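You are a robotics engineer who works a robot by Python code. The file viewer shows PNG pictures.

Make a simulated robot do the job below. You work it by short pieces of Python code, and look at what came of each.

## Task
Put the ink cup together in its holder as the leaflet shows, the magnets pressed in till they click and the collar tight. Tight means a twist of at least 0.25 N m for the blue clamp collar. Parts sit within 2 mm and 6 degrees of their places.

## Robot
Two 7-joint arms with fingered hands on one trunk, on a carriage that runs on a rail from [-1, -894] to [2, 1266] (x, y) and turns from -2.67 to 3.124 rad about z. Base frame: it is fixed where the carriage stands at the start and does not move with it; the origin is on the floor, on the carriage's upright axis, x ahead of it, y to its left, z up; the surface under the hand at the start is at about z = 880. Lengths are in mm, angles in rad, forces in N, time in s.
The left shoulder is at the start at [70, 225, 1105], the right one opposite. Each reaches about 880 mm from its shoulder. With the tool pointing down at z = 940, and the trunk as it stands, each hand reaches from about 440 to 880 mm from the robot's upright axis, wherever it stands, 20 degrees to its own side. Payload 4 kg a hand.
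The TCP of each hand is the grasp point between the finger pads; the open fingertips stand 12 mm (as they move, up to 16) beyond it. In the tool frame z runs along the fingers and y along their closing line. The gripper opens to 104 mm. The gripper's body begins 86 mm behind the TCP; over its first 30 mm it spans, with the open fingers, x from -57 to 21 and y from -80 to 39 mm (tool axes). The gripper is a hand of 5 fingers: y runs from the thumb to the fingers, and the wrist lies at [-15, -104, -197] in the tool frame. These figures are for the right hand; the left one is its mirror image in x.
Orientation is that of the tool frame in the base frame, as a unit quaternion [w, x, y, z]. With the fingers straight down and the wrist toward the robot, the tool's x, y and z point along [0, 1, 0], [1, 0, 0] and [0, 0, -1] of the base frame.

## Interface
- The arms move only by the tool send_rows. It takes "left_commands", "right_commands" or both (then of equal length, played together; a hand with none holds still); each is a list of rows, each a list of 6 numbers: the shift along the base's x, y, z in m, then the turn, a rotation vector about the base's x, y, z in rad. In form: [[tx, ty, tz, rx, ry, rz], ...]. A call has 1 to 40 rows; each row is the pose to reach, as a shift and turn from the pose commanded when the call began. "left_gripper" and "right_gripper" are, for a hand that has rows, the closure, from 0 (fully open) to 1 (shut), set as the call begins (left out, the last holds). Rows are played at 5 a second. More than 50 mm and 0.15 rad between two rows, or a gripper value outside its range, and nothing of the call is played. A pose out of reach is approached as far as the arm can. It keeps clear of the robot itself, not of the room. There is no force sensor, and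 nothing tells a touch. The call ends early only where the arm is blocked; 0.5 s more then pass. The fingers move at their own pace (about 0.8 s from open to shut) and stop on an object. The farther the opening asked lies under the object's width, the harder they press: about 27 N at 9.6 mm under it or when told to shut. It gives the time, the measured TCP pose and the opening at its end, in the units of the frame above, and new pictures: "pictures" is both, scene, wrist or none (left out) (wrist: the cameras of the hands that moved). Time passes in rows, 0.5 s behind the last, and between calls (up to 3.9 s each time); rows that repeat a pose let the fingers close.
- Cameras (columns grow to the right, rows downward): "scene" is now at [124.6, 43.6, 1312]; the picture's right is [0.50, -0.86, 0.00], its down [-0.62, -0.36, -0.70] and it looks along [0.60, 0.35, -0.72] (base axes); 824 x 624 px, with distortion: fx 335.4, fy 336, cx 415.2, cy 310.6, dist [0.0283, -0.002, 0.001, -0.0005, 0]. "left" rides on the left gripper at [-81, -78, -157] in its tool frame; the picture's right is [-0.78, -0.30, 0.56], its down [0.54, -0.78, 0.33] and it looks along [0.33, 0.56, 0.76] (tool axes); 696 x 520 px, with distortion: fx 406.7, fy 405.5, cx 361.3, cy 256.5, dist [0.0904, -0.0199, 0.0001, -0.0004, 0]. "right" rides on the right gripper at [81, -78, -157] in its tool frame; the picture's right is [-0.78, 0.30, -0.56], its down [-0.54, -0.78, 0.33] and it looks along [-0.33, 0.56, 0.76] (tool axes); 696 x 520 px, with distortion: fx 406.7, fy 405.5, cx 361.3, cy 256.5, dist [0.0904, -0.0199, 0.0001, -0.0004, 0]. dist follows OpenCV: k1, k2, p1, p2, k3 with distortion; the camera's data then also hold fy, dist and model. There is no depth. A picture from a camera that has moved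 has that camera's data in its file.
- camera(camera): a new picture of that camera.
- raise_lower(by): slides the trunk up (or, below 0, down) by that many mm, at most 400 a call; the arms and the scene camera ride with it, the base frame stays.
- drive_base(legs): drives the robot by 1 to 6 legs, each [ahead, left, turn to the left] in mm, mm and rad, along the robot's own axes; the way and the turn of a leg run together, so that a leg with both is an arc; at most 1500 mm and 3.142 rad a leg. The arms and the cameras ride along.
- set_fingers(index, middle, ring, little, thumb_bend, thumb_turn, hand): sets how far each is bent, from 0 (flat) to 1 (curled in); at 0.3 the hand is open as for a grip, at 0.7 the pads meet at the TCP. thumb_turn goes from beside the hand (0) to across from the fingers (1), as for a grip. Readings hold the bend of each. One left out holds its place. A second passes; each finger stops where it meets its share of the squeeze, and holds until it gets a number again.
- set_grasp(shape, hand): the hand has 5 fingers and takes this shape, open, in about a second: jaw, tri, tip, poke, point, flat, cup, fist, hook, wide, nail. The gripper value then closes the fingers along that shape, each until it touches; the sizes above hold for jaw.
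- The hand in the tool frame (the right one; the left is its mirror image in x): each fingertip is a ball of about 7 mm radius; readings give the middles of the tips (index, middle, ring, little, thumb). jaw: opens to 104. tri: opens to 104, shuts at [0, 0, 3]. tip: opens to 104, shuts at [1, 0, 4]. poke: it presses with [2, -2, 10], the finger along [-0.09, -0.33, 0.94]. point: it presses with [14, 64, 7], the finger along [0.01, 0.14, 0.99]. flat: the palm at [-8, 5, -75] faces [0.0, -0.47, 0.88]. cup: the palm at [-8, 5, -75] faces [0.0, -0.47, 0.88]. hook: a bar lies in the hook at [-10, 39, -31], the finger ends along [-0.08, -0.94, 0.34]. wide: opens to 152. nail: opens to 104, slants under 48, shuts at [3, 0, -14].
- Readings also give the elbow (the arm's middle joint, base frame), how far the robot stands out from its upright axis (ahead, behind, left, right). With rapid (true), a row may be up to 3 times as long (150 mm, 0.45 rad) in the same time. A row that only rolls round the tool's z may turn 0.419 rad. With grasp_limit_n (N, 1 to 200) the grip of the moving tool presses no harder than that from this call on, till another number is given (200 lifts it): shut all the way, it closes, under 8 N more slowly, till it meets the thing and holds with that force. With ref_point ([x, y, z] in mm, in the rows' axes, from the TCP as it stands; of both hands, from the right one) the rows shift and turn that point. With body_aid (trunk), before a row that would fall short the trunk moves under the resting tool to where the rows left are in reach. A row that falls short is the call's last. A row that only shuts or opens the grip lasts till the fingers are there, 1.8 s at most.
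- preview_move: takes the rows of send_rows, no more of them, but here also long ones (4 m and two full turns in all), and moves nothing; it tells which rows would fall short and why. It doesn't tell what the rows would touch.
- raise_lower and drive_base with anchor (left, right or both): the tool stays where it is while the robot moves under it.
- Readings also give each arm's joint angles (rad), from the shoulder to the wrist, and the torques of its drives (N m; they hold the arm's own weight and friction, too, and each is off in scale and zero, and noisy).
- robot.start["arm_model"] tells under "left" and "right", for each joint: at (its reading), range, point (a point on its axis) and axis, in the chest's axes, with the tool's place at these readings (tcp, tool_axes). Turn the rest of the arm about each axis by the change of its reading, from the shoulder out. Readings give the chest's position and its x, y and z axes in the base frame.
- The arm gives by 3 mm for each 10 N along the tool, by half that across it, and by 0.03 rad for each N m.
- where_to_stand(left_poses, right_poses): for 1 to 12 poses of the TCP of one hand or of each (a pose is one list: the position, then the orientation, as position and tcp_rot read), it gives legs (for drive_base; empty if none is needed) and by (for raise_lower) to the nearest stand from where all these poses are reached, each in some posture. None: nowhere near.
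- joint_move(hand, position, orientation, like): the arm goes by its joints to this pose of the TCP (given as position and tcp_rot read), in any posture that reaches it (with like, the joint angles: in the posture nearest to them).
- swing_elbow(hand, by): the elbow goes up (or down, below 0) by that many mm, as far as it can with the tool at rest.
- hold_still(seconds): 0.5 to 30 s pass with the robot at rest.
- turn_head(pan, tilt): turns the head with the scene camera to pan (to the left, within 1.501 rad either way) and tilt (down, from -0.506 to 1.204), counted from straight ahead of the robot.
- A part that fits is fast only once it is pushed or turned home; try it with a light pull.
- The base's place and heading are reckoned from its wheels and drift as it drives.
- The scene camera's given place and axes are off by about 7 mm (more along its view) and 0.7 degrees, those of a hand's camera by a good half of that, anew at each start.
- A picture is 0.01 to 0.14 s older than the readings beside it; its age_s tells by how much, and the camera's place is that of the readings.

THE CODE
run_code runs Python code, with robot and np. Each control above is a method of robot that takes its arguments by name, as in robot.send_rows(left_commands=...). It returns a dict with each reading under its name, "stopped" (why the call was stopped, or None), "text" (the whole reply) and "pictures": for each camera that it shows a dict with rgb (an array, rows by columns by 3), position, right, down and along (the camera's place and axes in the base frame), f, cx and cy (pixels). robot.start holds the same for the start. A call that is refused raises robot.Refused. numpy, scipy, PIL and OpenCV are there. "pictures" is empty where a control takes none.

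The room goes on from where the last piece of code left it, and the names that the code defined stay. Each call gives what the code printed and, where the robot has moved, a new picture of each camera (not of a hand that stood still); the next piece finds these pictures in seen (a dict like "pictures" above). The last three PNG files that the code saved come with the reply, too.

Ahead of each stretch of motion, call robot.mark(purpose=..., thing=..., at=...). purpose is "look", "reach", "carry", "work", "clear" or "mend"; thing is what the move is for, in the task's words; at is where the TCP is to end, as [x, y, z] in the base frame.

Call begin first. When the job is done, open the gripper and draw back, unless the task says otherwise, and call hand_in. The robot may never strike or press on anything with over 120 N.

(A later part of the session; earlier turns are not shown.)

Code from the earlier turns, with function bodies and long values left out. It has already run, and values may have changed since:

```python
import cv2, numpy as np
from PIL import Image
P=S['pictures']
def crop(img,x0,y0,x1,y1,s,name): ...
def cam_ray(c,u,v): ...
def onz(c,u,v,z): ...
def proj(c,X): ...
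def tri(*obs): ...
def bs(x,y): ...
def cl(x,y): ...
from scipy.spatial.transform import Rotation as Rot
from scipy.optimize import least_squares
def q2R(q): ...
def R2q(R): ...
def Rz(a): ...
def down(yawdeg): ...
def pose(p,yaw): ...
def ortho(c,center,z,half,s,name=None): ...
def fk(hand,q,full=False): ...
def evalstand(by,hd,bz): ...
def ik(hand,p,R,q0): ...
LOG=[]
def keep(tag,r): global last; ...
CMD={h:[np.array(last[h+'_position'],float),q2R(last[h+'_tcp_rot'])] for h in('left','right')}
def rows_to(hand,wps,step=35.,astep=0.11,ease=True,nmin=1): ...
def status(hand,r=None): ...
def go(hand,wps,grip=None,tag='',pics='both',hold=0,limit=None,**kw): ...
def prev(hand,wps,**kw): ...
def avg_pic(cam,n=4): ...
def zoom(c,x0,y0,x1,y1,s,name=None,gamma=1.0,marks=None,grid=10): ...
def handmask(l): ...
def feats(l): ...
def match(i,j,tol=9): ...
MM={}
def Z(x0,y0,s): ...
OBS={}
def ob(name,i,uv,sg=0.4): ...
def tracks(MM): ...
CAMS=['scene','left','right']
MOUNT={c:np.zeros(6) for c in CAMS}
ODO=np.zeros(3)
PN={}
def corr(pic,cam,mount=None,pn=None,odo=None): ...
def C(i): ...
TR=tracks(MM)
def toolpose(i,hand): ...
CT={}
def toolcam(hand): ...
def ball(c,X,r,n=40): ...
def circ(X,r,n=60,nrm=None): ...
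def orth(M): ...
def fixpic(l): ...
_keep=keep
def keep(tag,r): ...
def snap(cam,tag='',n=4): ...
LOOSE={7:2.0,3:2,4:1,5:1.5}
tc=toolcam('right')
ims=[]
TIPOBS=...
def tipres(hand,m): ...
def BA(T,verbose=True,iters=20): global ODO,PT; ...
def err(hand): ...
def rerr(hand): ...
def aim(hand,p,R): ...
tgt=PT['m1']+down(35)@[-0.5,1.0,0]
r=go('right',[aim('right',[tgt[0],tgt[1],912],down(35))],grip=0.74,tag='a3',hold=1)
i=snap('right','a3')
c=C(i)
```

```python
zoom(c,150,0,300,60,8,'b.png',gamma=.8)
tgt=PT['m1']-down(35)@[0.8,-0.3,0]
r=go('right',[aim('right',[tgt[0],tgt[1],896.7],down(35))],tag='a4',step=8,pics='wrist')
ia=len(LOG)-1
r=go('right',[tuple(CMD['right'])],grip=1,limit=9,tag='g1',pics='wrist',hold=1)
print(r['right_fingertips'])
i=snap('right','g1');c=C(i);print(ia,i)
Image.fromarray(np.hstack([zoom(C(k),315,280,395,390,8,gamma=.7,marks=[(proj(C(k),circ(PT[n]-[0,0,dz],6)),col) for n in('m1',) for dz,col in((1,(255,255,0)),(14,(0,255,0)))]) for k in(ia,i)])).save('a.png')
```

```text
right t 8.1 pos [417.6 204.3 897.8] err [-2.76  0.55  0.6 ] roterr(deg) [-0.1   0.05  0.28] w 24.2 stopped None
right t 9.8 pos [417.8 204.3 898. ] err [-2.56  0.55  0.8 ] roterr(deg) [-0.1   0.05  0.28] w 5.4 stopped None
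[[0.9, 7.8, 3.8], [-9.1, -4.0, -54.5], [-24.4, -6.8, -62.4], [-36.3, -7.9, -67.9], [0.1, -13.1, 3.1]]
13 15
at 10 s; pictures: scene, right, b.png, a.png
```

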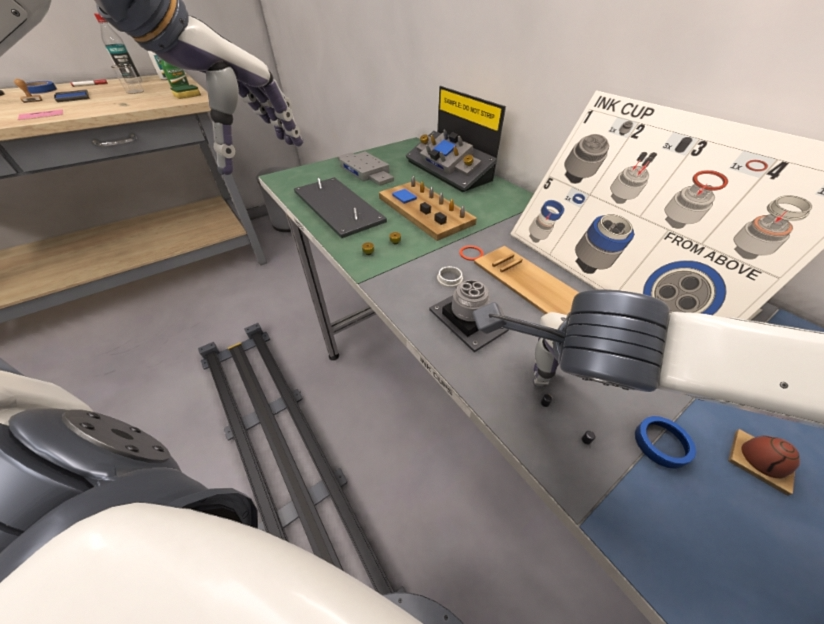

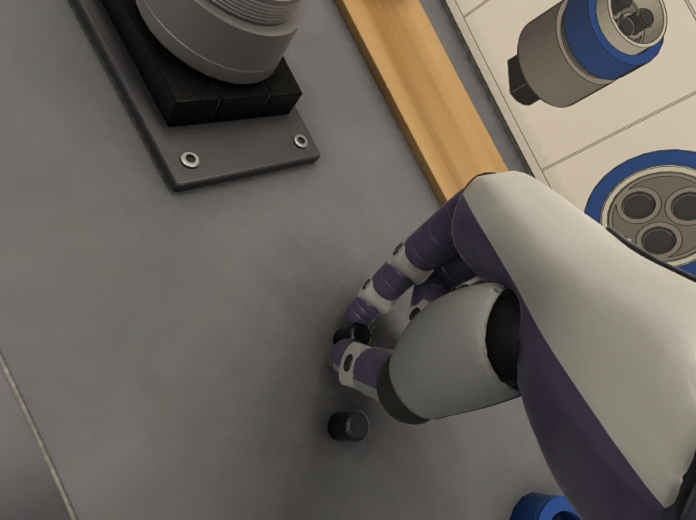

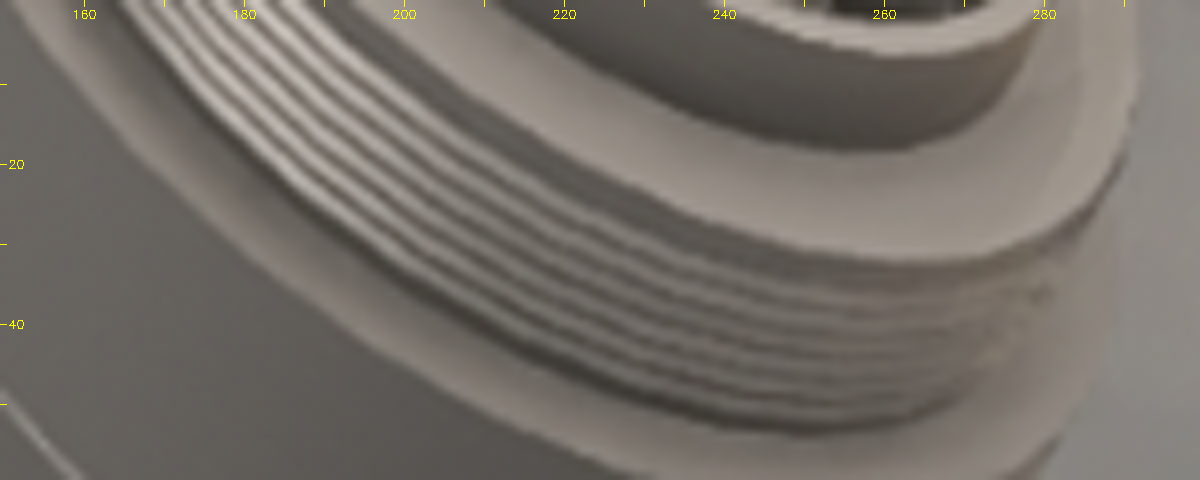

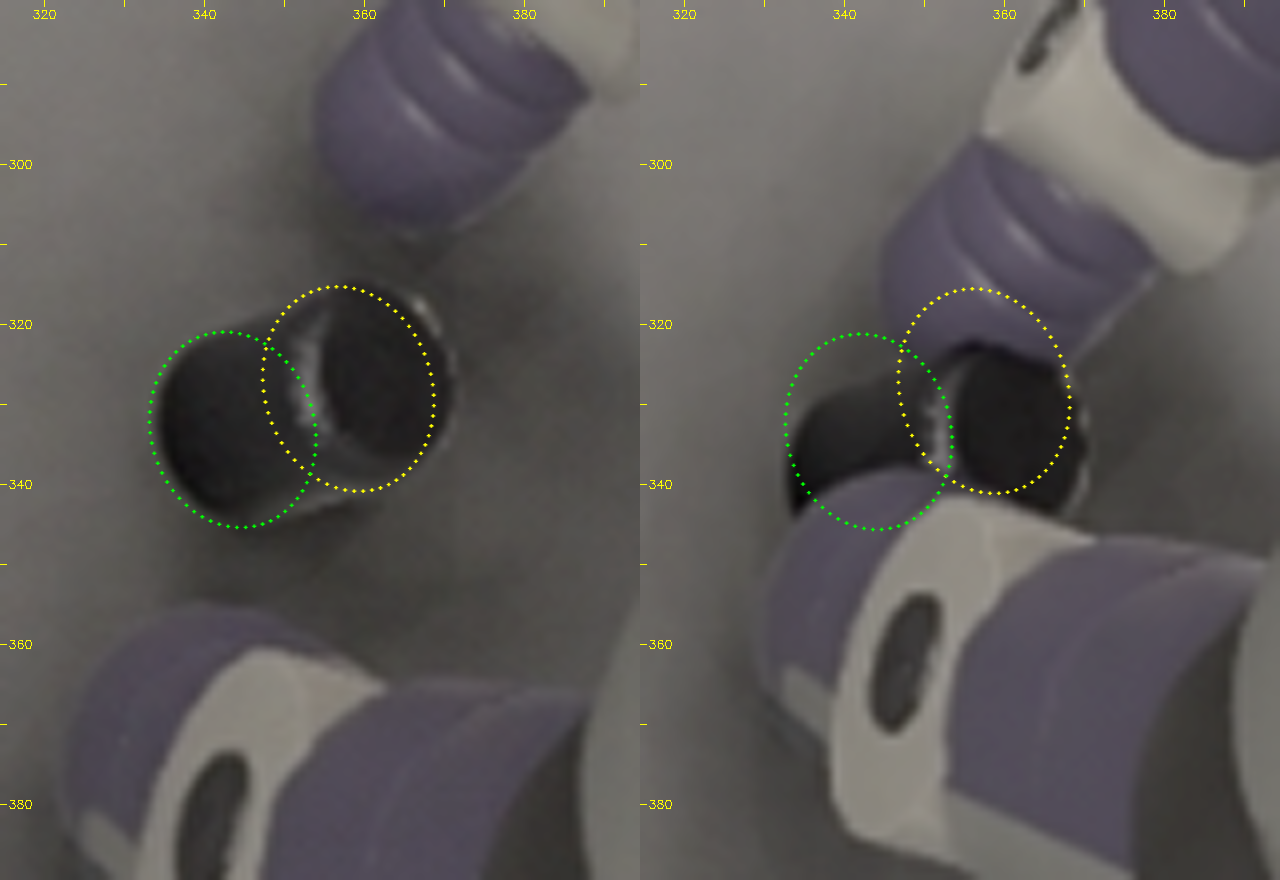

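```python
robot.mark(purpose='carry',thing='magnet',at=[408,346,975])
p=CMD['right'][0]
r=go('right',[(p+[0,0,12],CMD['right'][1]),(p+[-2,20,85],CMD['right'][1])],tag='l1',step=16,pics='wrist')
print(r['right_fingertips'])
i=snap('right','l1');print(i)
Image.fromarray(np.hstack([zoom(C(k),315,280,395,390,8,gamma=.6) for k in(15,i)])).save('a.png')
```

```text
right t 11.7 pos [415.6 225.  982.6] err [-2.76  1.25  0.4 ] roterr(deg) [ 0.15  0.05 -0.13] w 5.6 stopped None
[[0.6, 9.3, 3.5], [-8.0, -1.7, -58.6], [-25.7, -4.1, -66.1], [-37.0, -6.1, -71.0], [0.1, -13.1, 3.1]]
17
at 12 s; pictures: scene, right, a.png
```

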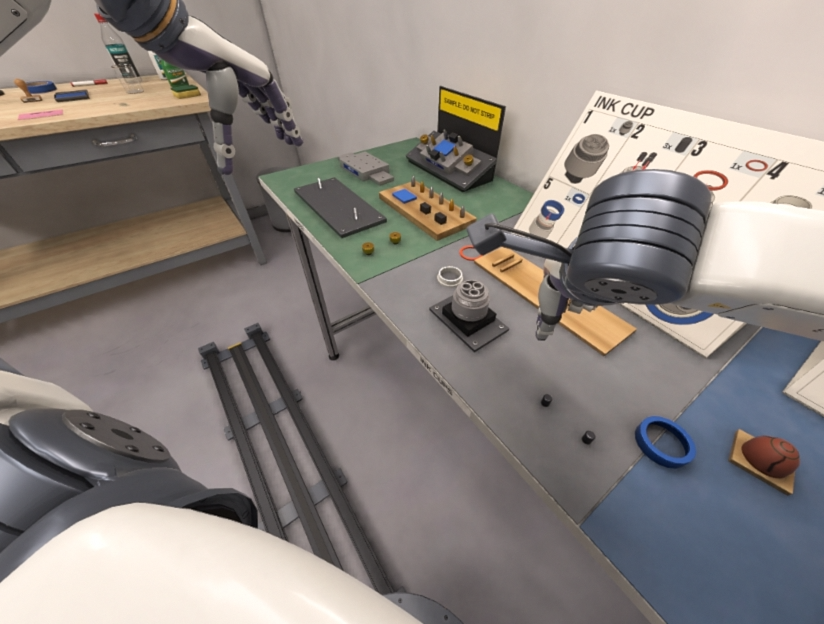

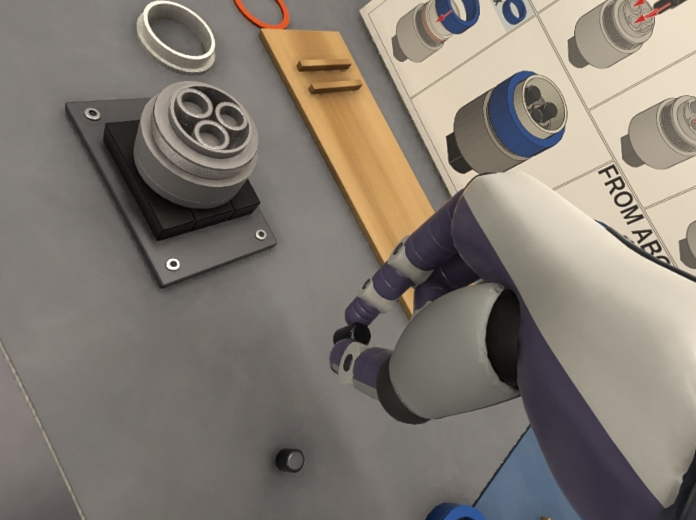

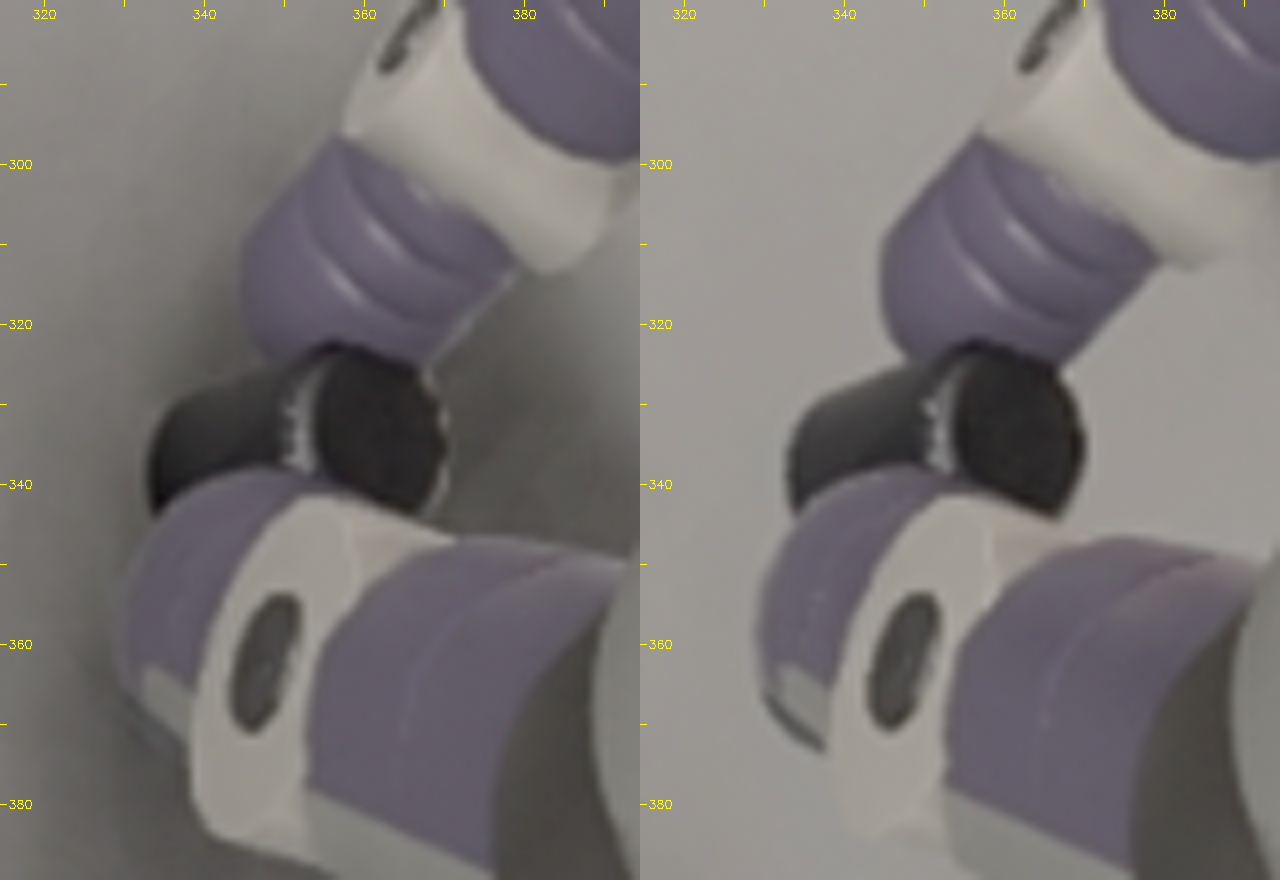

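```python
from scipy.ndimage import map_coordinates,gaussian_filter
from scipy.spatial import ConvexHull
def gray(c,sg=0.5,ch=None):
    g=c['rgb'].astype(float);g=g.mean(2) if ch is None else g@np.array(ch,float)
    return gaussian_filter(g,sg)
def edges(g,pts,nrm,w,pol,thr=4):
    t=np.arange(-w,w+.01,.1);Q=pts[:,None,:]+t[None,:,None]*nrm[:,None,:]
    I=lambda Q:map_coordinates(g,[Q[...,1],Q[...,0]],order=3,mode='nearest')
    d=I(Q+.5*nrm[:,None,:])-I(Q-.5*nrm[:,None,:]);d=np.abs(d) if pol==0 else d*pol
    k=d.argmax(1);ok=(k>0)&(k<len(t)-1)&(d.max(1)>thr)&(pts[:,0]>2)&(pts[:,1]>2)&(pts[:,0]<g.shape[1]-3)&(pts[:,1]<g.shape[0]-3)
    return pts+t[k][:,None]*nrm,ok
def outn(p):
    t=np.roll(p,-1,0)-np.roll(p,1,0);n=np.c_[t[:,1],-t[:,0]];n/=np.linalg.norm(n,axis=1)[:,None]
    return n*np.sign(np.sum(n*(p-p.mean(0))))
def unproj(c,uv,z):
    K=np.array([[c['f'],0,c['cx']],[0,c['fy'],c['cy']],[0,0,1]])
    p=cv2.undistortPointsIter(np.array(uv,float).reshape(-1,1,2),K,np.array(c['dist']),None,None,(3,50,1e-9))[:,0]
    d=np.outer(p[:,0],c['right'])+np.outer(p[:,1],c['down'])+c['along'];return c['position']+d*((z-c['position'][2])/d[:,2])[:,None]
def fitcirc(c,X,r,pol,w=1.6,fixr=False,sel=None,ch=None,thr=5,n=90):
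    g=gray(c,ch=ch);X=np.array(X,float)
    for it in range(3):
        p=proj(c,circ(X,r,n));e,ok=edges(g,p,outn(p),w if it==0 else min(w,1.4),pol,thr)
        if sel is not None: ok&=sel(p,np.arange(n)*360/n)
        if ok.sum()<8: return X,r,e[ok],9
        W=unproj(c,e[ok],X[2])[:,:2]
        s=least_squares(lambda v:np.r_[np.linalg.norm(W-v[:2],axis=1)-v[2],(v[2]-r)*(30 if fixr else 0)],[X[0],X[1],r],loss='cauchy',f_scale=.15)
        X[:2]=s.x[:2];r=s.x[2]
    return X,r,e[ok],float(np.median(np.abs(s.fun[:-1])))
def hull(c,prof,B,nrm=(0,0,1),n=80):
    nrm=np.array(nrm,float);nrm/=np.linalg.norm(nrm)
    p=proj(c,np.vstack([circ(B+h*nrm,r,72,nrm) for h,r in prof]));p=p[ConvexHull(p).vertices];return p
def resample(p,n):
    q=np.vstack([p,p[:1]]);s=np.r_[0,np.cumsum(np.linalg.norm(np.diff(q,axis=0),axis=1))];t=np.linspace(0,s[-1],n,endpoint=False)
    return np.c_[np.interp(t,s,q[:,0]),np.interp(t,s,q[:,1])]
def sdist(p,E):
    t=np.roll(p,-1,0)-p;n=np.c_[t[:,1],-t[:,0]];n/=np.linalg.norm(n,axis=1)[:,None]+1e-12
    return (E@n.T-np.sum(n*p,1)).max(1)
def mprof(r=6,H=15,ch=1): return [(0,r-ch),(ch,r),(H-ch,r),(H,r-ch)]
def siledges(c,prof,B,nrm=(0,0,1),w=2.5,sel=None,pol=1,ch=None,thr=5,n=80):
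    p=resample(hull(c,prof,B,nrm),n);e,ok=edges(gray(c,ch=ch),p,outn(p),w,pol,thr)
    if sel is not None: ok&=sel(p)
    return e[ok]
def screw(c,X):
    g=gray(c,.4);u=proj(c,X)[0]
    if not(6<u[0]<g.shape[1]-6 and 6<u[1]<g.shape[0]-6): return None
    Y,r,e,q=fitcirc(c,X,1.9,1,w=2,n=40,thr=8)
    return proj(c,Y)[0] if q<.2 and len(e)>25 else None
for i in (7,9,12,13,15,17):
    c=C(i);o=[]
    for n in('sNL','sNR','sFR','sFL'):
        if n=='sFL' and i!=7 or n=='sNL' and i in(12,13,15): continue
        u=screw(c,PT[n])
        if u is not None: o.append((n,u-proj(c,PT[n])[0]));ob(n,i,u,.25)
    print(i,o)
for i in (2,7,9,17):
    c=C(i)
    for n in('pA','pB','pC'):
        X,r,e,q=fitcirc(c,PT[n],8.3,-1,thr=10);print(i,n,X-PT[n],round(r,2),len(e),round(q,2));ob(n,i,proj(c,X)[0],.25)
views={'m1':(7,9,12,13),'m2':(7,9,12,13,15,17)}
E={(n,i):siledges(C(i),mprof(),PT[n]-[0,0,15]) for n in views for i in views[n]};CC={i:C(i) for i in(7,9,12,13,15,17)}
def f(v): return np.concatenate([sdist(hull(CC[i],mprof(*v[6:9]),v[0:3] if n=='m1' else v[3:6]),e) for (n,i),e in E.items()])
s=least_squares(f,np.r_[PT['m1']-[0,0,15],PT['m2']-[0,0,15],6,15,1],loss='cauchy',f_scale=.3,diff_step=None,x_scale=1);print(s.x,np.median(np.abs(s.fun)))
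```

```text
7 [('sNL', array([0.01, 0.04])), ('sNR', array([ 0.06, -0.03])), ('sFR', array([0.01, 0.01])), ('sFL', array([-0. ,  0.2]))]
9 [('sNL', array([-0.2 ,  0.04])), ('sNR', array([0.06, 0.22])), ('sFR', array([-0.04,  0.24]))]
12 [('sNR', array([1.82, 0.  ])), ('sFR', array([0.45, 0.43]))]
13 [('sNR', array([ 2.52, -0.7 ])), ('sFR', array([1.68, 0.01]))]
15 [('sNR', array([ 2.46, -0.6 ])), ('sFR', array([1.56, 0.07]))]
17 [('sNL', array([0.54, 0.31])), ('sNR', array([0.65, 0.28])), ('sFR', array([0.32, 0.41]))]
2 pA [0.14 0.13 0.  ] 8.16 85 0.06
2 pB [ 0.24 -0.1   0.  ] 8.05 84 0.09
2 pC [0.21 0.36 0.  ] 8.13 90 0.11
7 pA [ 0.05 -0.03  0.  ] 8.25 83 0.07
7 pB [ 0.02 -0.13  0.  ] 8.26 89 0.1
7 pC [0.19 0.17 0.  ] 8.21 78 0.06
9 pA [ 0.2 -0.   0. ] 8.46 81 0.07
9 pB [0.19 0.17 0.  ] 8.56 75 0.07
9 pC [0.31 0.13 0.  ] 8.47 75 0.06
17 pA [ 0.32 -0.27  0.  ] 8.45 81 0.06
17 pB [ 0.29 -0.16  0.  ] 8.52 76 0.06
17 pC [ 0.45 -0.04  0.  ] 8.42 81 0.06
[416.59 205.28 878.43 391.99 171.96 879.76   5.65  28.17   6.72] 0.40564562304555807
at 12 s; pictures: none, as the robot has not moved
```

```python
def addmatches(i,js):
    for j in js:
        if j!=i: MM[min(i,j),max(i,j)]=match(min(i,j),max(i,j))
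for i in(12,15,17): addmatches(i,[1,2,5,7,9,12,15,17])
TR=tracks(MM)
for n in('kNL','kNR','kFR'): OBS.pop(n,None)
for n in('m1','m2'):
    for i in (7,9): OBS[n][i]=(OBS[n][i][0],0.6)
LOOSE={7:3.0,3:2,4:1,5:1.5}
BA({**TR,**OBS})
def fitmags(views,r=None,H=None,show=None):
    Bs={n:PT[n]-[0,0,15] for n in views};CC={i:C(i) for n in views for i in views[n]};dims=np.array([r or 6,H or 15.])
    for it in range(2):
        E={(n,i):siledges(CC[i],mprof(*dims),Bs[n],w=2.5-it) for n in views for i in views[n]};ns=list(views)
        def f(v): return np.concatenate([sdist(hull(CC[i],mprof(*v[-2:]),v[3*ns.index(n):3*ns.index(n)+3]),e) for (n,i),e in E.items()])
        s=least_squares(f,np.r_[np.concatenate([Bs[n] for n in ns]),dims],loss='cauchy',f_scale=.3)
        dims=s.x[-2:];Bs={n:s.x[3*k:3*k+3] for k,n in enumerate(ns)}
    print(Bs,dims,np.median(np.abs(s.fun)))
    ims=[]
    for (n,i),e in E.items():
        u=proj(CC[i],Bs[n]+[0,0,7])[0].astype(int)
        if u[1]+25<520: ims.append(zoom(CC[i],u[0]-25,u[1]-25,u[0]+25,u[1]+25,6,gamma=.6,grid=0,marks=[(resample(hull(CC[i],mprof(*dims),Bs[n]),30),(255,255,0))]))
    while len(ims)%4: ims.append(ims[0]*0)
    Image.fromarray(np.vstack([np.hstack(ims[k:k+4]) for k in range(0,len(ims),4)])).save('a.png')
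    return Bs,dims
Bs,dims=fitmags(views)
```

```text
scene [10.37  1.4  -3.57] [ 0.42  0.08 -0.12] +- [1.69 1.5  1.79] [0.13 0.16 0.12]
left [-0.24 -0.83  1.19] [0.24 0.3  0.4 ] +- [1.47 1.21 1.79] [0.13 0.15 0.13]
right [-0.71  1.54 -0.37] [ 0.08 -0.11 -0.27] +- [0.62 0.73 1.87] [0.13 0.1  0.11]
0 start scene 108 med px 0.26 [-0.03 -0.07  0.05] [ 0.   -0.02  0.01]
1 start right 52 med px 0.14 [ 0.03 -0.07  0.11] [-0.01 -0.01 -0.03]
2 start left 104 med px 0.22 [0.01 0.14 0.  ] [ 0.01 -0.01  0.02]
3 turned scene 99 med px 0.29 [ 0.17  0.12 -0.22] [-0.01  0.04 -0.02]
4 turned left 27 med px 0.22 [ 0.06 -0.13 -0.  ] [-0.02  0.01 -0.05]
5 turned right 127 med px 0.21 [-0.45 -0.01 -0.12] [-0.01  0.1   0.19]
7 a1 right 138 med px 0.18 [ 0.5  -0.65  1.08] [ 0.04 -0.06  0.03]
9 a2 right 175 med px 0.19 [ 0.44 -0.11  0.07] [0.   0.07 0.09]
12 a3 right 60 med px 0.24 [-0.42 -0.01  0.15] [ 0.03 -0.17 -0.1 ]
13 a4 right 2 med px 0.05 [-0.22  0.01 -0.12] [-0.01 -0.    0.03]
15 g1 right 47 med px 0.28 [ 0.05  0.04 -0.03] [ 0.02  0.12 -0.02]
17 l1 right 151 med px 0.19 [ 0.18  0.24 -0.25] [-0.03 -0.04 -0.04]
sNL [383.43 404.67 891.17] +- [1.41 0.82 1.71] [0.2, 0.1, 0.1, 0.1, 0.4]
sNR [383.48 304.54 892.11] +- [1.32 0.66 1.72] [0.3, 0.1, 0.1, 0.2, 0.1, 0.9, 0.2]
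sFR [443.51 304.72 891.5 ] +- [1.34 0.65 1.63] [0.1, 0.1, 0.1, 0.2, 0.6, 0.0, 0.5, 0.2]
sFL [443.32 404.78 891.23] +- [1.5  0.92 2.28] [0.0, 0.0]
pB [408.33 363.9  957.27] +- [1.37 0.7  1.62] [0.2, 0.1, 0.2, 0.3, 0.2]
pA [423.93 354.89 957.24] +- [1.37 0.68 1.62] [0.3, 0.1, 0.0, 0.3, 0.2]
pC [408.33 345.82 957.25] +- [1.35 0.67 1.63] [0.3, 0.1, 0.1, 0.2, 0.1]
bNL [535.68 469.61 887.21] +- [1.9  1.23 2.56] [0.1, 0.2]
bFL [624.34 470.41 887.49] +- [2.35 1.41 2.83] [0.2, 0.4]
m1 [418.19 204.72 898.14] +- [1.38 0.66 2.09] [0.1, 0.1, 0.0]
m2 [393.63 170.77 898.63] +- [1.31 0.69 2.05] [0.3, 0.2, 0.2]
{'m1': array([418.08, 204.63, 882.08]), 'm2': array([393.48, 171.26, 882.69])} [ 5.84 16.55] 0.3237485804447999
at 12 s; pictures: a.png
```

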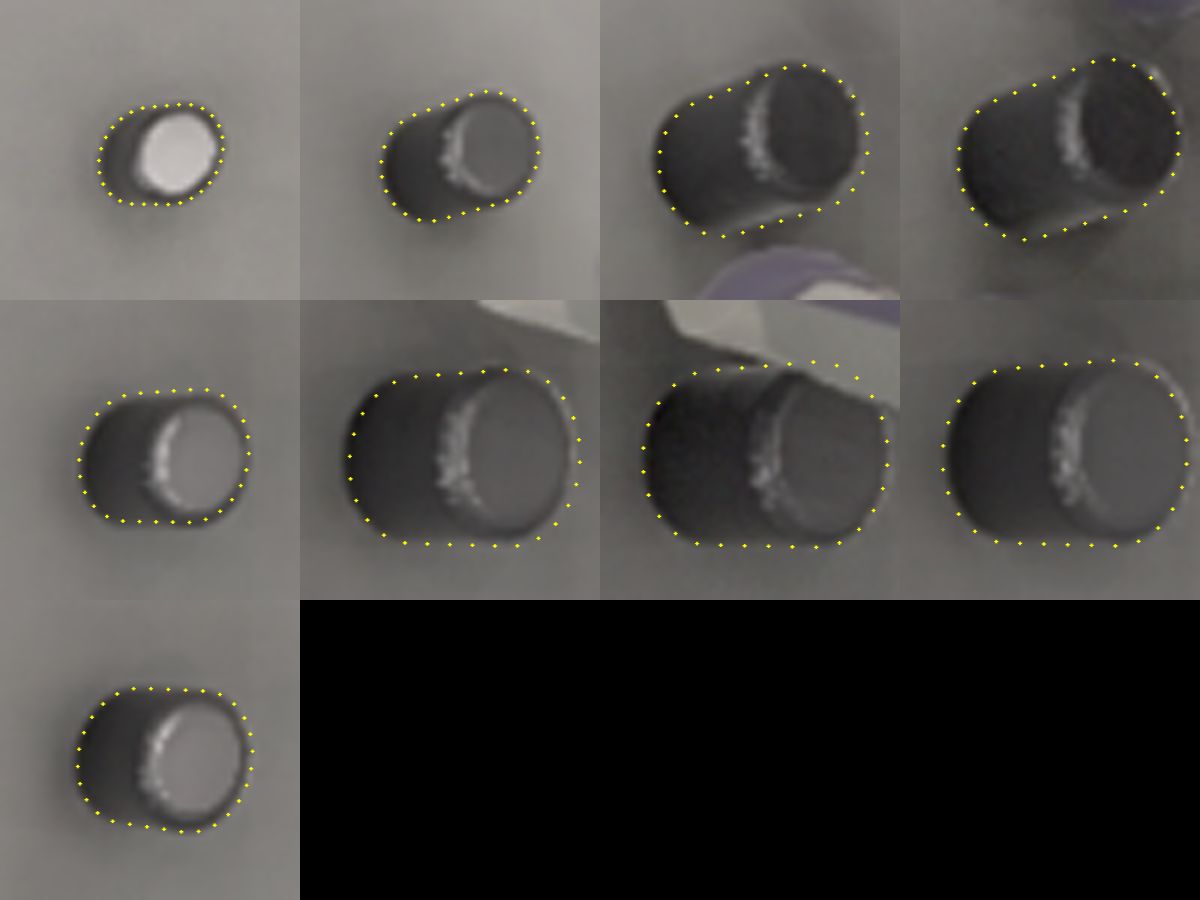

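```python
ZT=882.4;MP=mprof(5.9,16.2,1)
def fitheld(i,zb,B0=(0,-2.5),sel=None,tilt=True,name=None,hand='right'):
    c=dict(toolcam(hand));c['rgb']=LOG[i]['pic']['rgb']
    v=np.array([B0[0],B0[1],0,0.]);hsv=c['rgb'].astype(float)
    for it in range(3):
        B=np.array([v[0],v[1],zb]);nr=np.array([v[2],v[3],-1.])
        e=siledges(c,MP,B,nr,w=3.5-it,sel=sel,n=120,thr=5)
        f=lambda v:np.r_[sdist(hull(c,MP,np.array([v[0],v[1],zb]),(v[2],v[3],-1)),e),v[2:]*(3 if tilt else 300)]
        s=least_squares(f,v,loss='cauchy',f_scale=.3,x_scale=[1,1,.05,.05]);v=s.x
    B=np.array([v[0],v[1],zb]);nr=np.array([v[2],v[3],-1.])
    print('bottom in tool',B,'tilt deg',np.degrees(v[2:]),len(e),np.median(np.abs(s.fun)))
    if name: zoom(c,320,305,385,365,12,name,gamma=.6,marks=[(resample(hull(c,MP,B,nr),50),(255,255,0)),(e,(255,0,0))])
    return B,nr/np.linalg.norm(nr)
selm=lambda p:(p[:,1]<343)&~((p[:,0]>347)&(p[:,0]<352))&~((p[:,1]>336)&(p[:,0]>337)&(p[:,0]<362))
fitheld(17,15.5,sel=selm,tilt=False)
HB,HN=fitheld(17,15.5,sel=selm,name='a.png')
Rg=down(35)
tg=PT['pC']+[0,0,7]-Rg@HB
a=aim('right',tg,Rg)
r=go('right',[(a[0]+[1,-25,6],a[1]),a],tag='h1',step=25,hold=1)
i=snap('right','h1');print(i)
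zoom(C(i),270,250,410,410,7,'b.png',gamma=.7,marks=[(proj(C(i),circ(PT[n],8.3)),(255,255,0)) for n in('pA','pB','pC')])
```

```text
bottom in tool [-0.72 -2.31 15.5 ] tilt deg [-0.    0.02] 67 0.20759504479372026
bottom in tool [-0.6  -2.34 15.5 ] tilt deg [-1.1   0.23] 67 0.20483355414336302
right t 13.6 pos [410.5 347.6 980.1] err [-2.17  1.2   0.75] roterr(deg) [-0.21 -0.41  0.2 ] w 6.1 stopped None
20
at 14 s; pictures: scene, right, a.png, b.png
```

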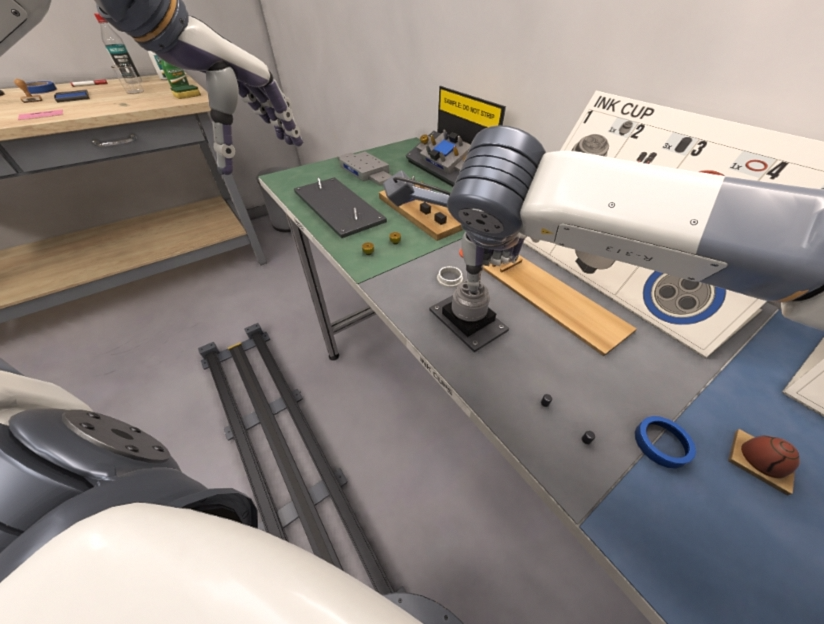

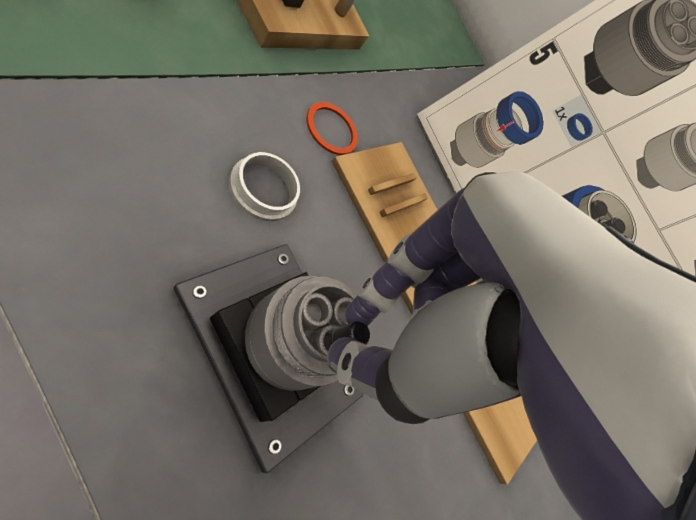

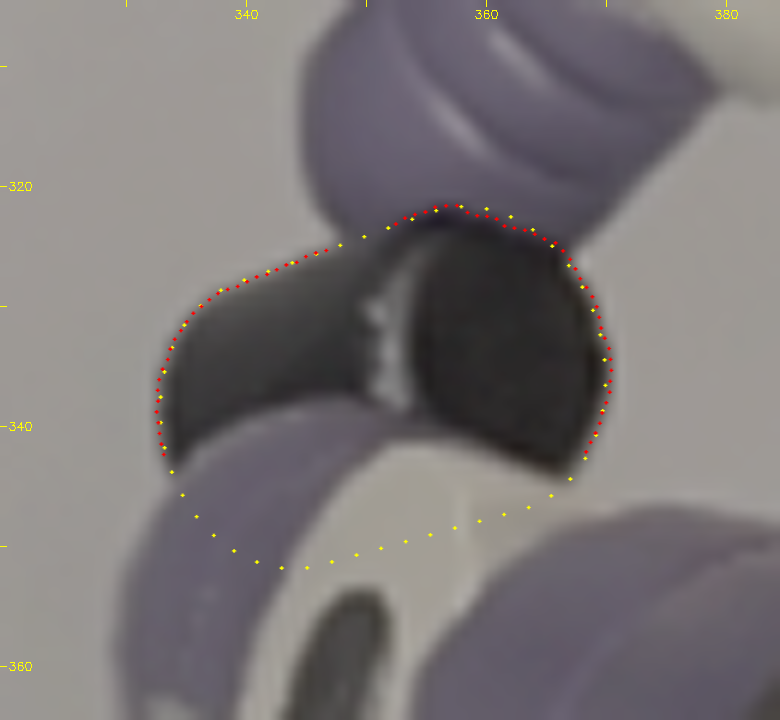

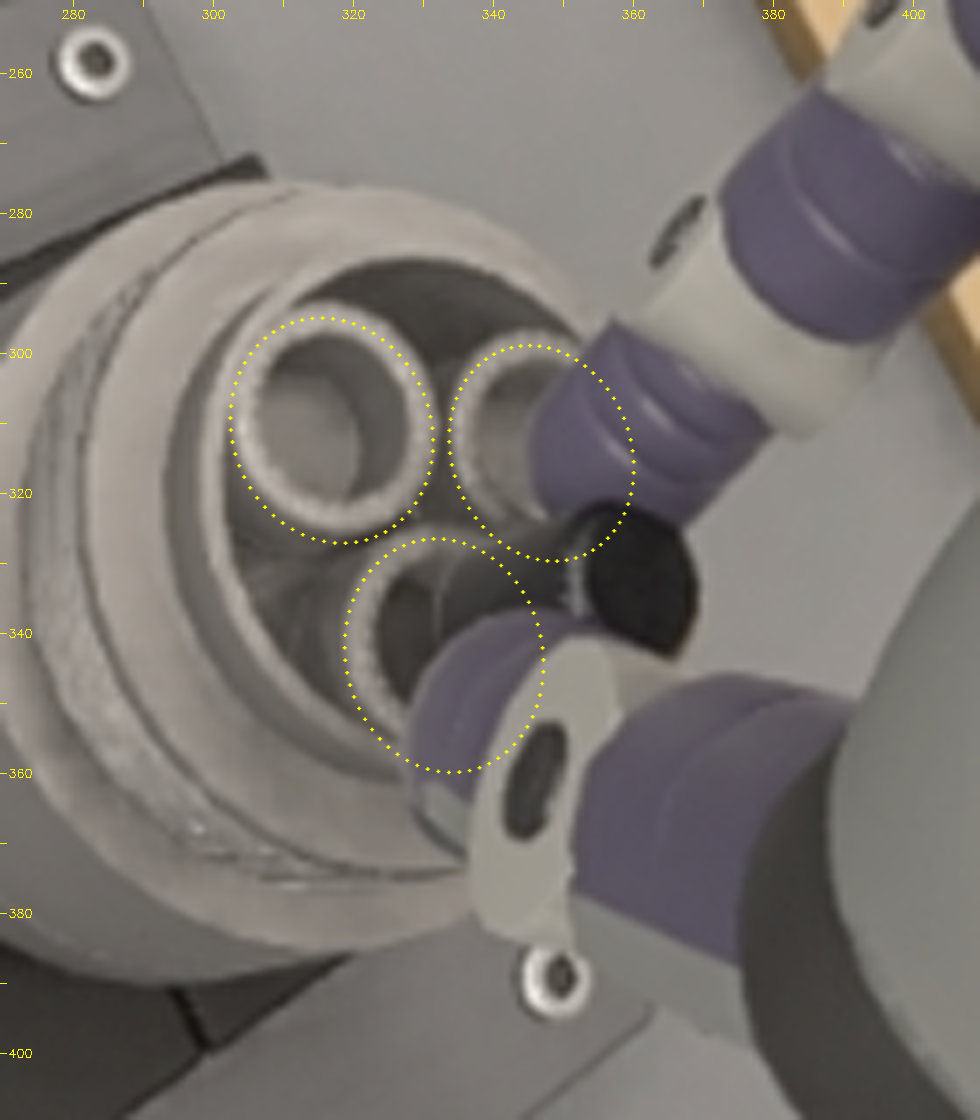

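```python
def addpic(i,screws=('sNL','sNR','sFR','sFL'),pockets={},js=(5,7,9,17),shift=(0,0,0)):
    c=C(i)
    for n in screws:
        u=screw(c,PT[n]+shift)
        if u is not None: print(n,u-proj(c,PT[n])[0]);ob(n,i,u,.25)
    for n,sel in pockets.items():
        X,r,e,q=fitcirc(c,PT[n]+shift,8.35,-1,thr=8,w=2,sel=sel,fixr=sel is not None);print(n,X-PT[n],round(r,2),len(e),round(q,2));ob(n,i,proj(c,X)[0],.25 if sel is None else .5)
    addmatches(i,js)
c=C(20);sh=unproj(c,proj(c,PT['pB'])+[0,-1.8],PT['pB'][2])[0]-PT['pB'];print(sh)
addpic(20,pockets={'pB':None,'pA':lambda p,a:(p[:,0]<344)|((p[:,0]<351)&(p[:,1]<301)),'pC':lambda p,a:(p[:,0]<327)|((p[:,0]<335)&(p[:,1]<330))},shift=sh)
TR=tracks(MM);BA({**TR,**OBS})
def intool(i,X,hand='right'):
    c=C(i);t=toolcam(hand);Rc=np.array([c['right'],c['down'],c['along']]);Rt=np.array([t['right'],t['down'],t['along']])
    return t['position']+Rt.T@(Rc@(np.array(X)-c['position']))
print('pC in tool',intool(20,PT['pC']))
selm2=lambda p:(p[:,1]<343)&(p[:,0]>353)&~((p[:,1]>336)&(p[:,0]<362))
fitheld(20,15.5,sel=selm2,tilt=False,name='a.png');fitheld(17,15.5,sel=selm2,tilt=False)
print(fitheld(17,15.5,sel=selm))
```

```text
[0.47 0.81 0.  ]
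sNL [ 0.68 -1.41]
sNR [ 0.36 -2.15]
sFR [ 0.48 -1.5 ]
sFL [ 0.34 -1.07]
pB [0.7  0.75 0.  ] 8.42 78 0.07
pA [0.69 0.77 0.  ] 8.35 41 0.06
pC [0.57 0.72 0.  ] 8.35 39 0.1
scene [ 9.62  1.71 -3.19] [ 0.48  0.17 -0.06] +- [1.65 1.44 1.74] [0.13 0.15 0.11]
left [-1.14 -0.94  1.75] [0.33 0.33 0.47] +- [1.37 1.17 1.7 ] [0.12 0.13 0.11]
right [-0.89  1.46 -0.19] [ 0.05 -0.04 -0.15] +- [0.61 0.68 1.85] [0.1  0.09 0.09]
0 start scene 107 med px 0.26 [-0.04 -0.07  0.05] [ 0.   -0.02  0.  ]
1 start right 52 med px 0.14 [ 0.05 -0.09  0.14] [-0.01 -0.02 -0.03]
2 start left 103 med px 0.24 [ 0.    0.17 -0.  ] [ 0.01 -0.    0.02]
3 turned scene 99 med px 0.29 [ 0.19  0.15 -0.22] [-0.02  0.03 -0.03]
4 turned left 26 med px 0.23 [ 0.08 -0.14  0.01] [-0.02 -0.   -0.06]
5 turned right 131 med px 0.22 [-0.34 -0.07  0.02] [-0.02  0.05  0.19]
7 a1 right 154 med px 0.18 [ 0.74 -0.45  1.28] [ 0.01 -0.04  0.03]
9 a2 right 180 med px 0.19 [ 0.53  0.02 -0.03] [0.01 0.06 0.1 ]
12 a3 right 60 med px 0.22 [-0.42  0.03  0.11] [ 0.02 -0.16 -0.08]
13 a4 right 2 med px 0.08 [-0.23  0.02 -0.12] [-0.01 -0.    0.03]
15 g1 right 47 med px 0.28 [ 0.05  0.07 -0.07] [0.01 0.13 0.  ]
17 l1 right 158 med px 0.19 [ 0.27  0.37 -0.13] [-0.05 -0.02 -0.04]
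20 h1 right 71 med px 0.17 [-0.26 -0.34 -0.05] [ 0.03 -0.01 -0.05]
sNL [384.28 405.24 890.68] +- [1.31 0.66 1.59] [0.3, 0.1, 0.1, 0.1, 0.2, 0.1]
sNR [384.18 305.05 891.14] +- [1.25 0.59 1.6 ] [0.4, 0.0, 0.1, 0.4, 0.1, 0.8, 0.1, 0.0]
sFR [444.25 304.97 890.93] +- [1.27 0.6  1.57] [0.1, 0.2, 0.1, 0.3, 0.7, 0.1, 0.4, 0.2, 0.1]
sFL [444.21 405.16 890.87] +- [1.36 0.67 1.67] [0.0, 0.1, 0.0]
pB [409.11 364.36 956.8 ] +- [1.28 0.6  1.55] [0.1, 0.0, 0.2, 0.3, 0.3, 0.0]
pA [424.71 355.3  956.75] +- [1.28 0.6  1.55] [0.2, 0.1, 0.0, 0.3, 0.1, 0.0]
pC [409.07 346.25 956.73] +- [1.27 0.6  1.56] [0.3, 0.1, 0.1, 0.3, 0.1, 0.2]
bNL [536.92 469.92 886.73] +- [1.78 1.14 2.55] [0.1, 0.3]
bFL [625.69 470.51 887.11] +- [2.27 1.31 2.83] [0.2, 0.4]
m1 [418.62 204.89 897.55] +- [1.35 0.65 2.06] [0.1, 0.1, 0.1]
m2 [393.94 170.95 898.06] +- [1.29 0.68 2.02] [0.2, 0.3, 0.2]
pC in tool [ 0.02 -1.61 23.32]
bottom in tool [-0.33 -1.99 15.5 ] tilt deg [-0.  0.] 38 0.19986474107356855
bottom in tool [-0.86 -2.18 15.5 ] tilt deg [0. 0.] 38 0.19929333214203382
bottom in tool [-0.4  -2.66 15.5 ] tilt deg [-2.42  2.63] 68 0.10361679150477698
(array([-0.4 , -2.66, 15.5 ]), array([-0.04,  0.05, -1.  ]))
at 14 s; pictures: a.png
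```

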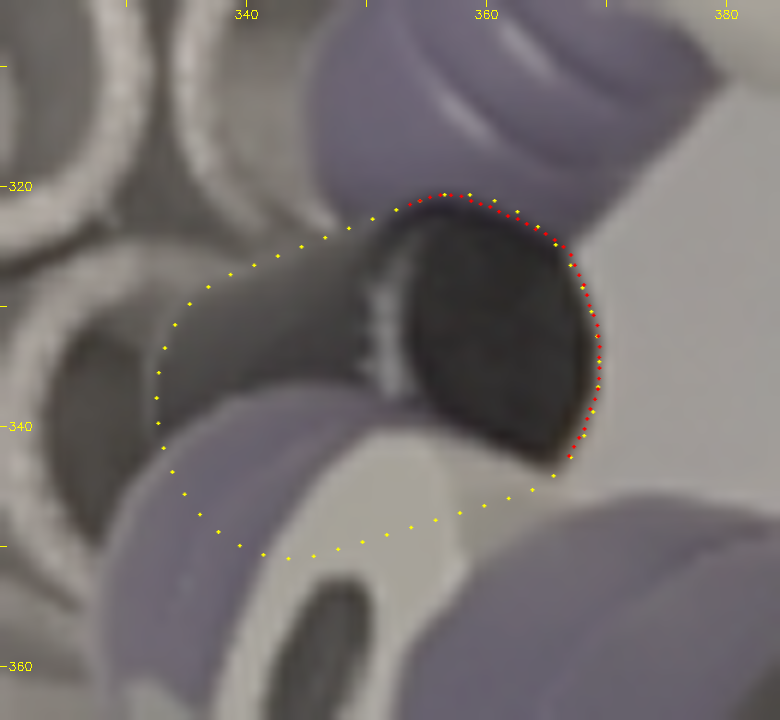

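```python
def rel(hand,d,**kw):
    return go(hand,[(CMD[hand][0]+np.array(d,float),CMD[hand][1])],**kw)
HB=np.array([-0.45,-1.95,16.0])
Rn=q2R(last['right_tcp_rot']);d=Rn@(intool(20,PT['pC'])-HB)+[0,0,0.8];print(d)
r=rel('right',d,tag='h2',step=4,pics='wrist')
i=snap('right','h2');print(i)
def pocketshift(i,sels):
    c=C(i);o=[]
    for n,sel in sels.items():
        X,r,e,q=fitcirc(c,PT[n],8.35,-1,thr=8,w=2.5,sel=sel,fixr=True);o.append(X-PT[n]);print(n,X-PT[n],len(e),round(q,2))
    return np.mean(o,0)
sh=pocketshift(i,{'pB':None})
print('pC in tool',intool(i,PT['pC']+sh))
fitheld(i,16,sel=selm2,tilt=False)
zoom(C(i),295,285,385,375,11,'a.png',gamma=.6,marks=[(proj(C(i),circ(PT[n]+sh,rr,40)),(255,255,0)) for n in('pA','pB','pC') for rr in(8.35,6.2)])
```

```text
[ 0.06  0.53 -6.52]
right t 14.5 pos [410.5 348.6 972.5] err [-2.23  1.66 -0.33] roterr(deg) [-0.21 -0.41  0.2 ] w 6.2 stopped None
22
pB [-0.36  0.49  0.  ] 82 0.1
pC in tool [-0.34 -2.58 15.77]
bottom in tool [-0.58 -1.47 16.  ] tilt deg [-0. -0.] 39 0.19571258389220247
at 15 s; pictures: scene, right, a.png
```

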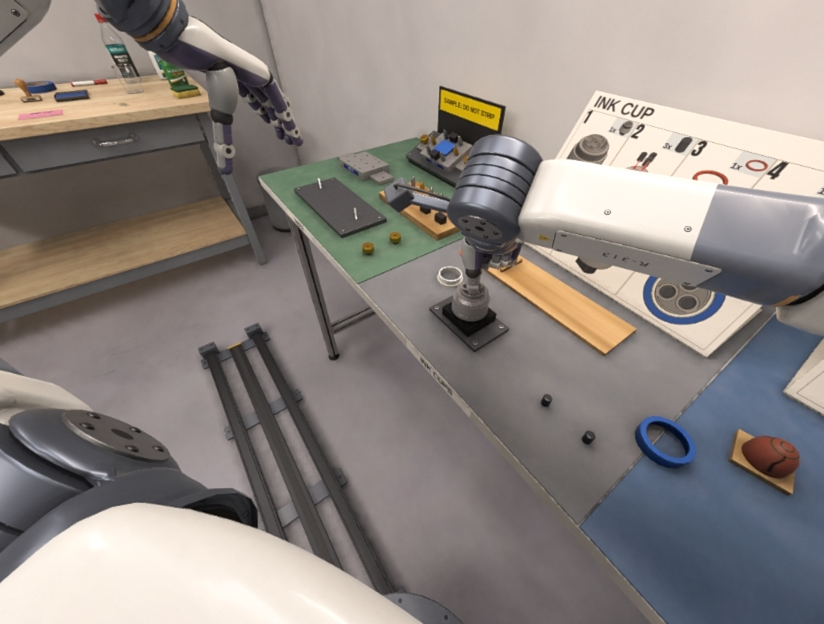

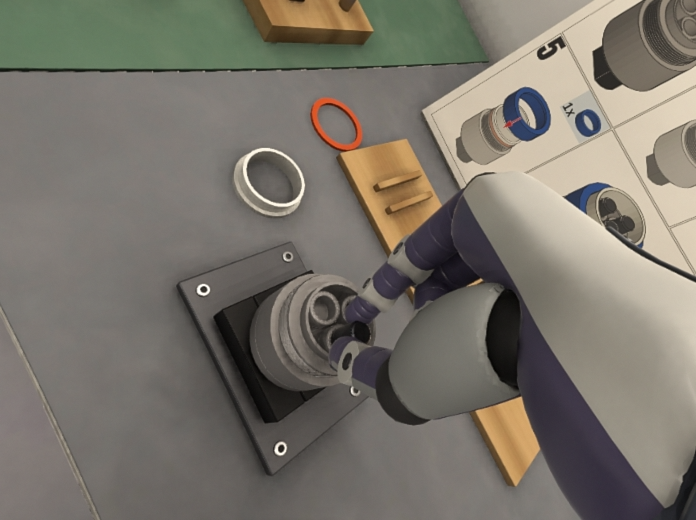

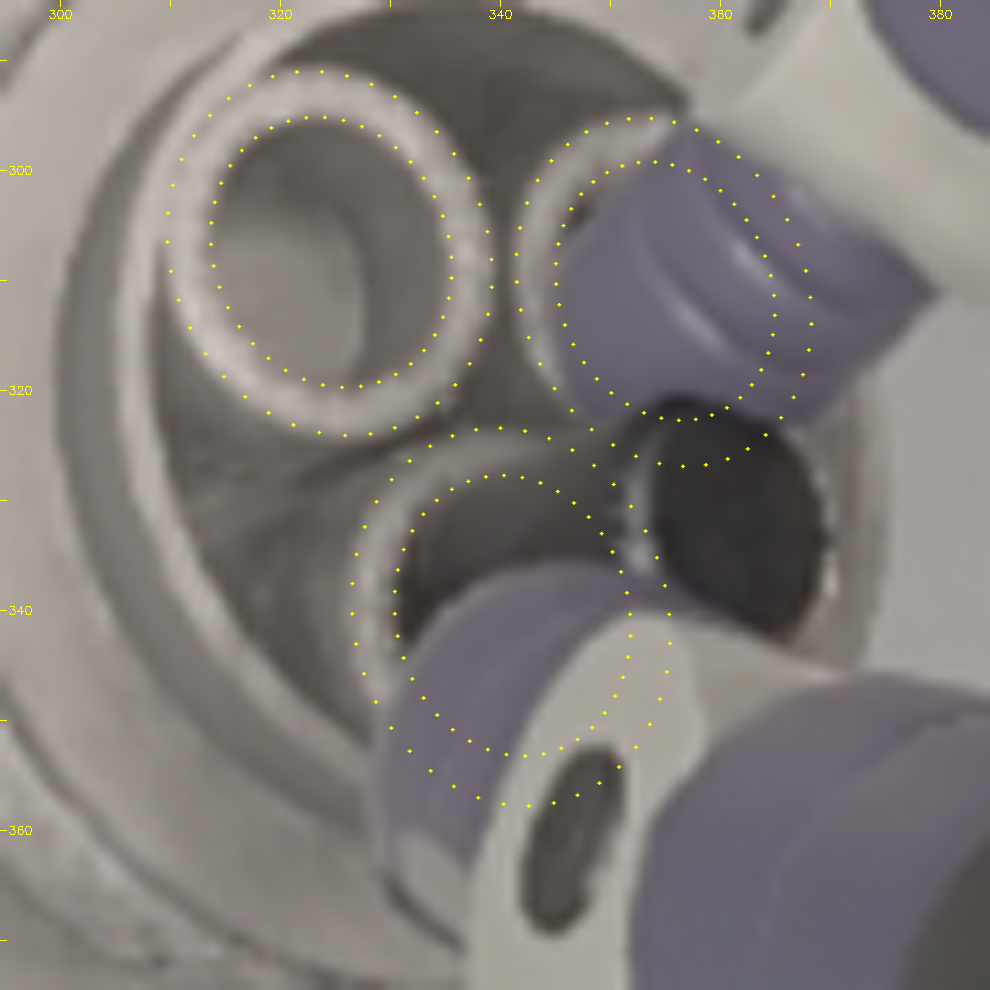

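```python
Rn=q2R(last['right_tcp_rot']);d=Rn@[0.15,-0.8,0];p=CMD['right'][0];R=CMD['right'][1]
r=go('right',[(p+d+[0,0,-1],R),(p+d+[0,0,-4.8],R)],tag='h3',step=2,pics='wrist')
print(r['right_fingertips'],r['right_joint torques'])
i=snap('right','h3');print(i)
sh=pocketshift(i,{'pB':None})
print('pC in tool',intool(i,PT['pC']+sh))
fitheld(i,16,sel=selm2,tilt=False)
zoom(C(i),295,285,385,375,11,'a.png',gamma=.6)
```

```text
right t 15.4 pos [410.8 347.6 968.4] err [-1.19  1.    0.38] roterr(deg) [-0.   -0.26  0.1 ] w 6.2 stopped None
[[0.6, 9.3, 3.5], [-8.0, -1.7, -58.6], [-25.1, -4.3, -65.4], [-37.4, -6.4, -69.6], [1.4, -11.4, 3.7]] [14.55, 1.34, 7.06, 0.06, -0.73, -0.07, 0.16]
24
pB [ 0.34 -0.25  0.  ] 77 0.06
pC in tool [-0.43 -2.09 11.67]
bottom in tool [-0.88 -1.31 16.  ] tilt deg [-0. -0.] 40 0.2994867623366133
at 15 s; pictures: scene, right, a.png
```

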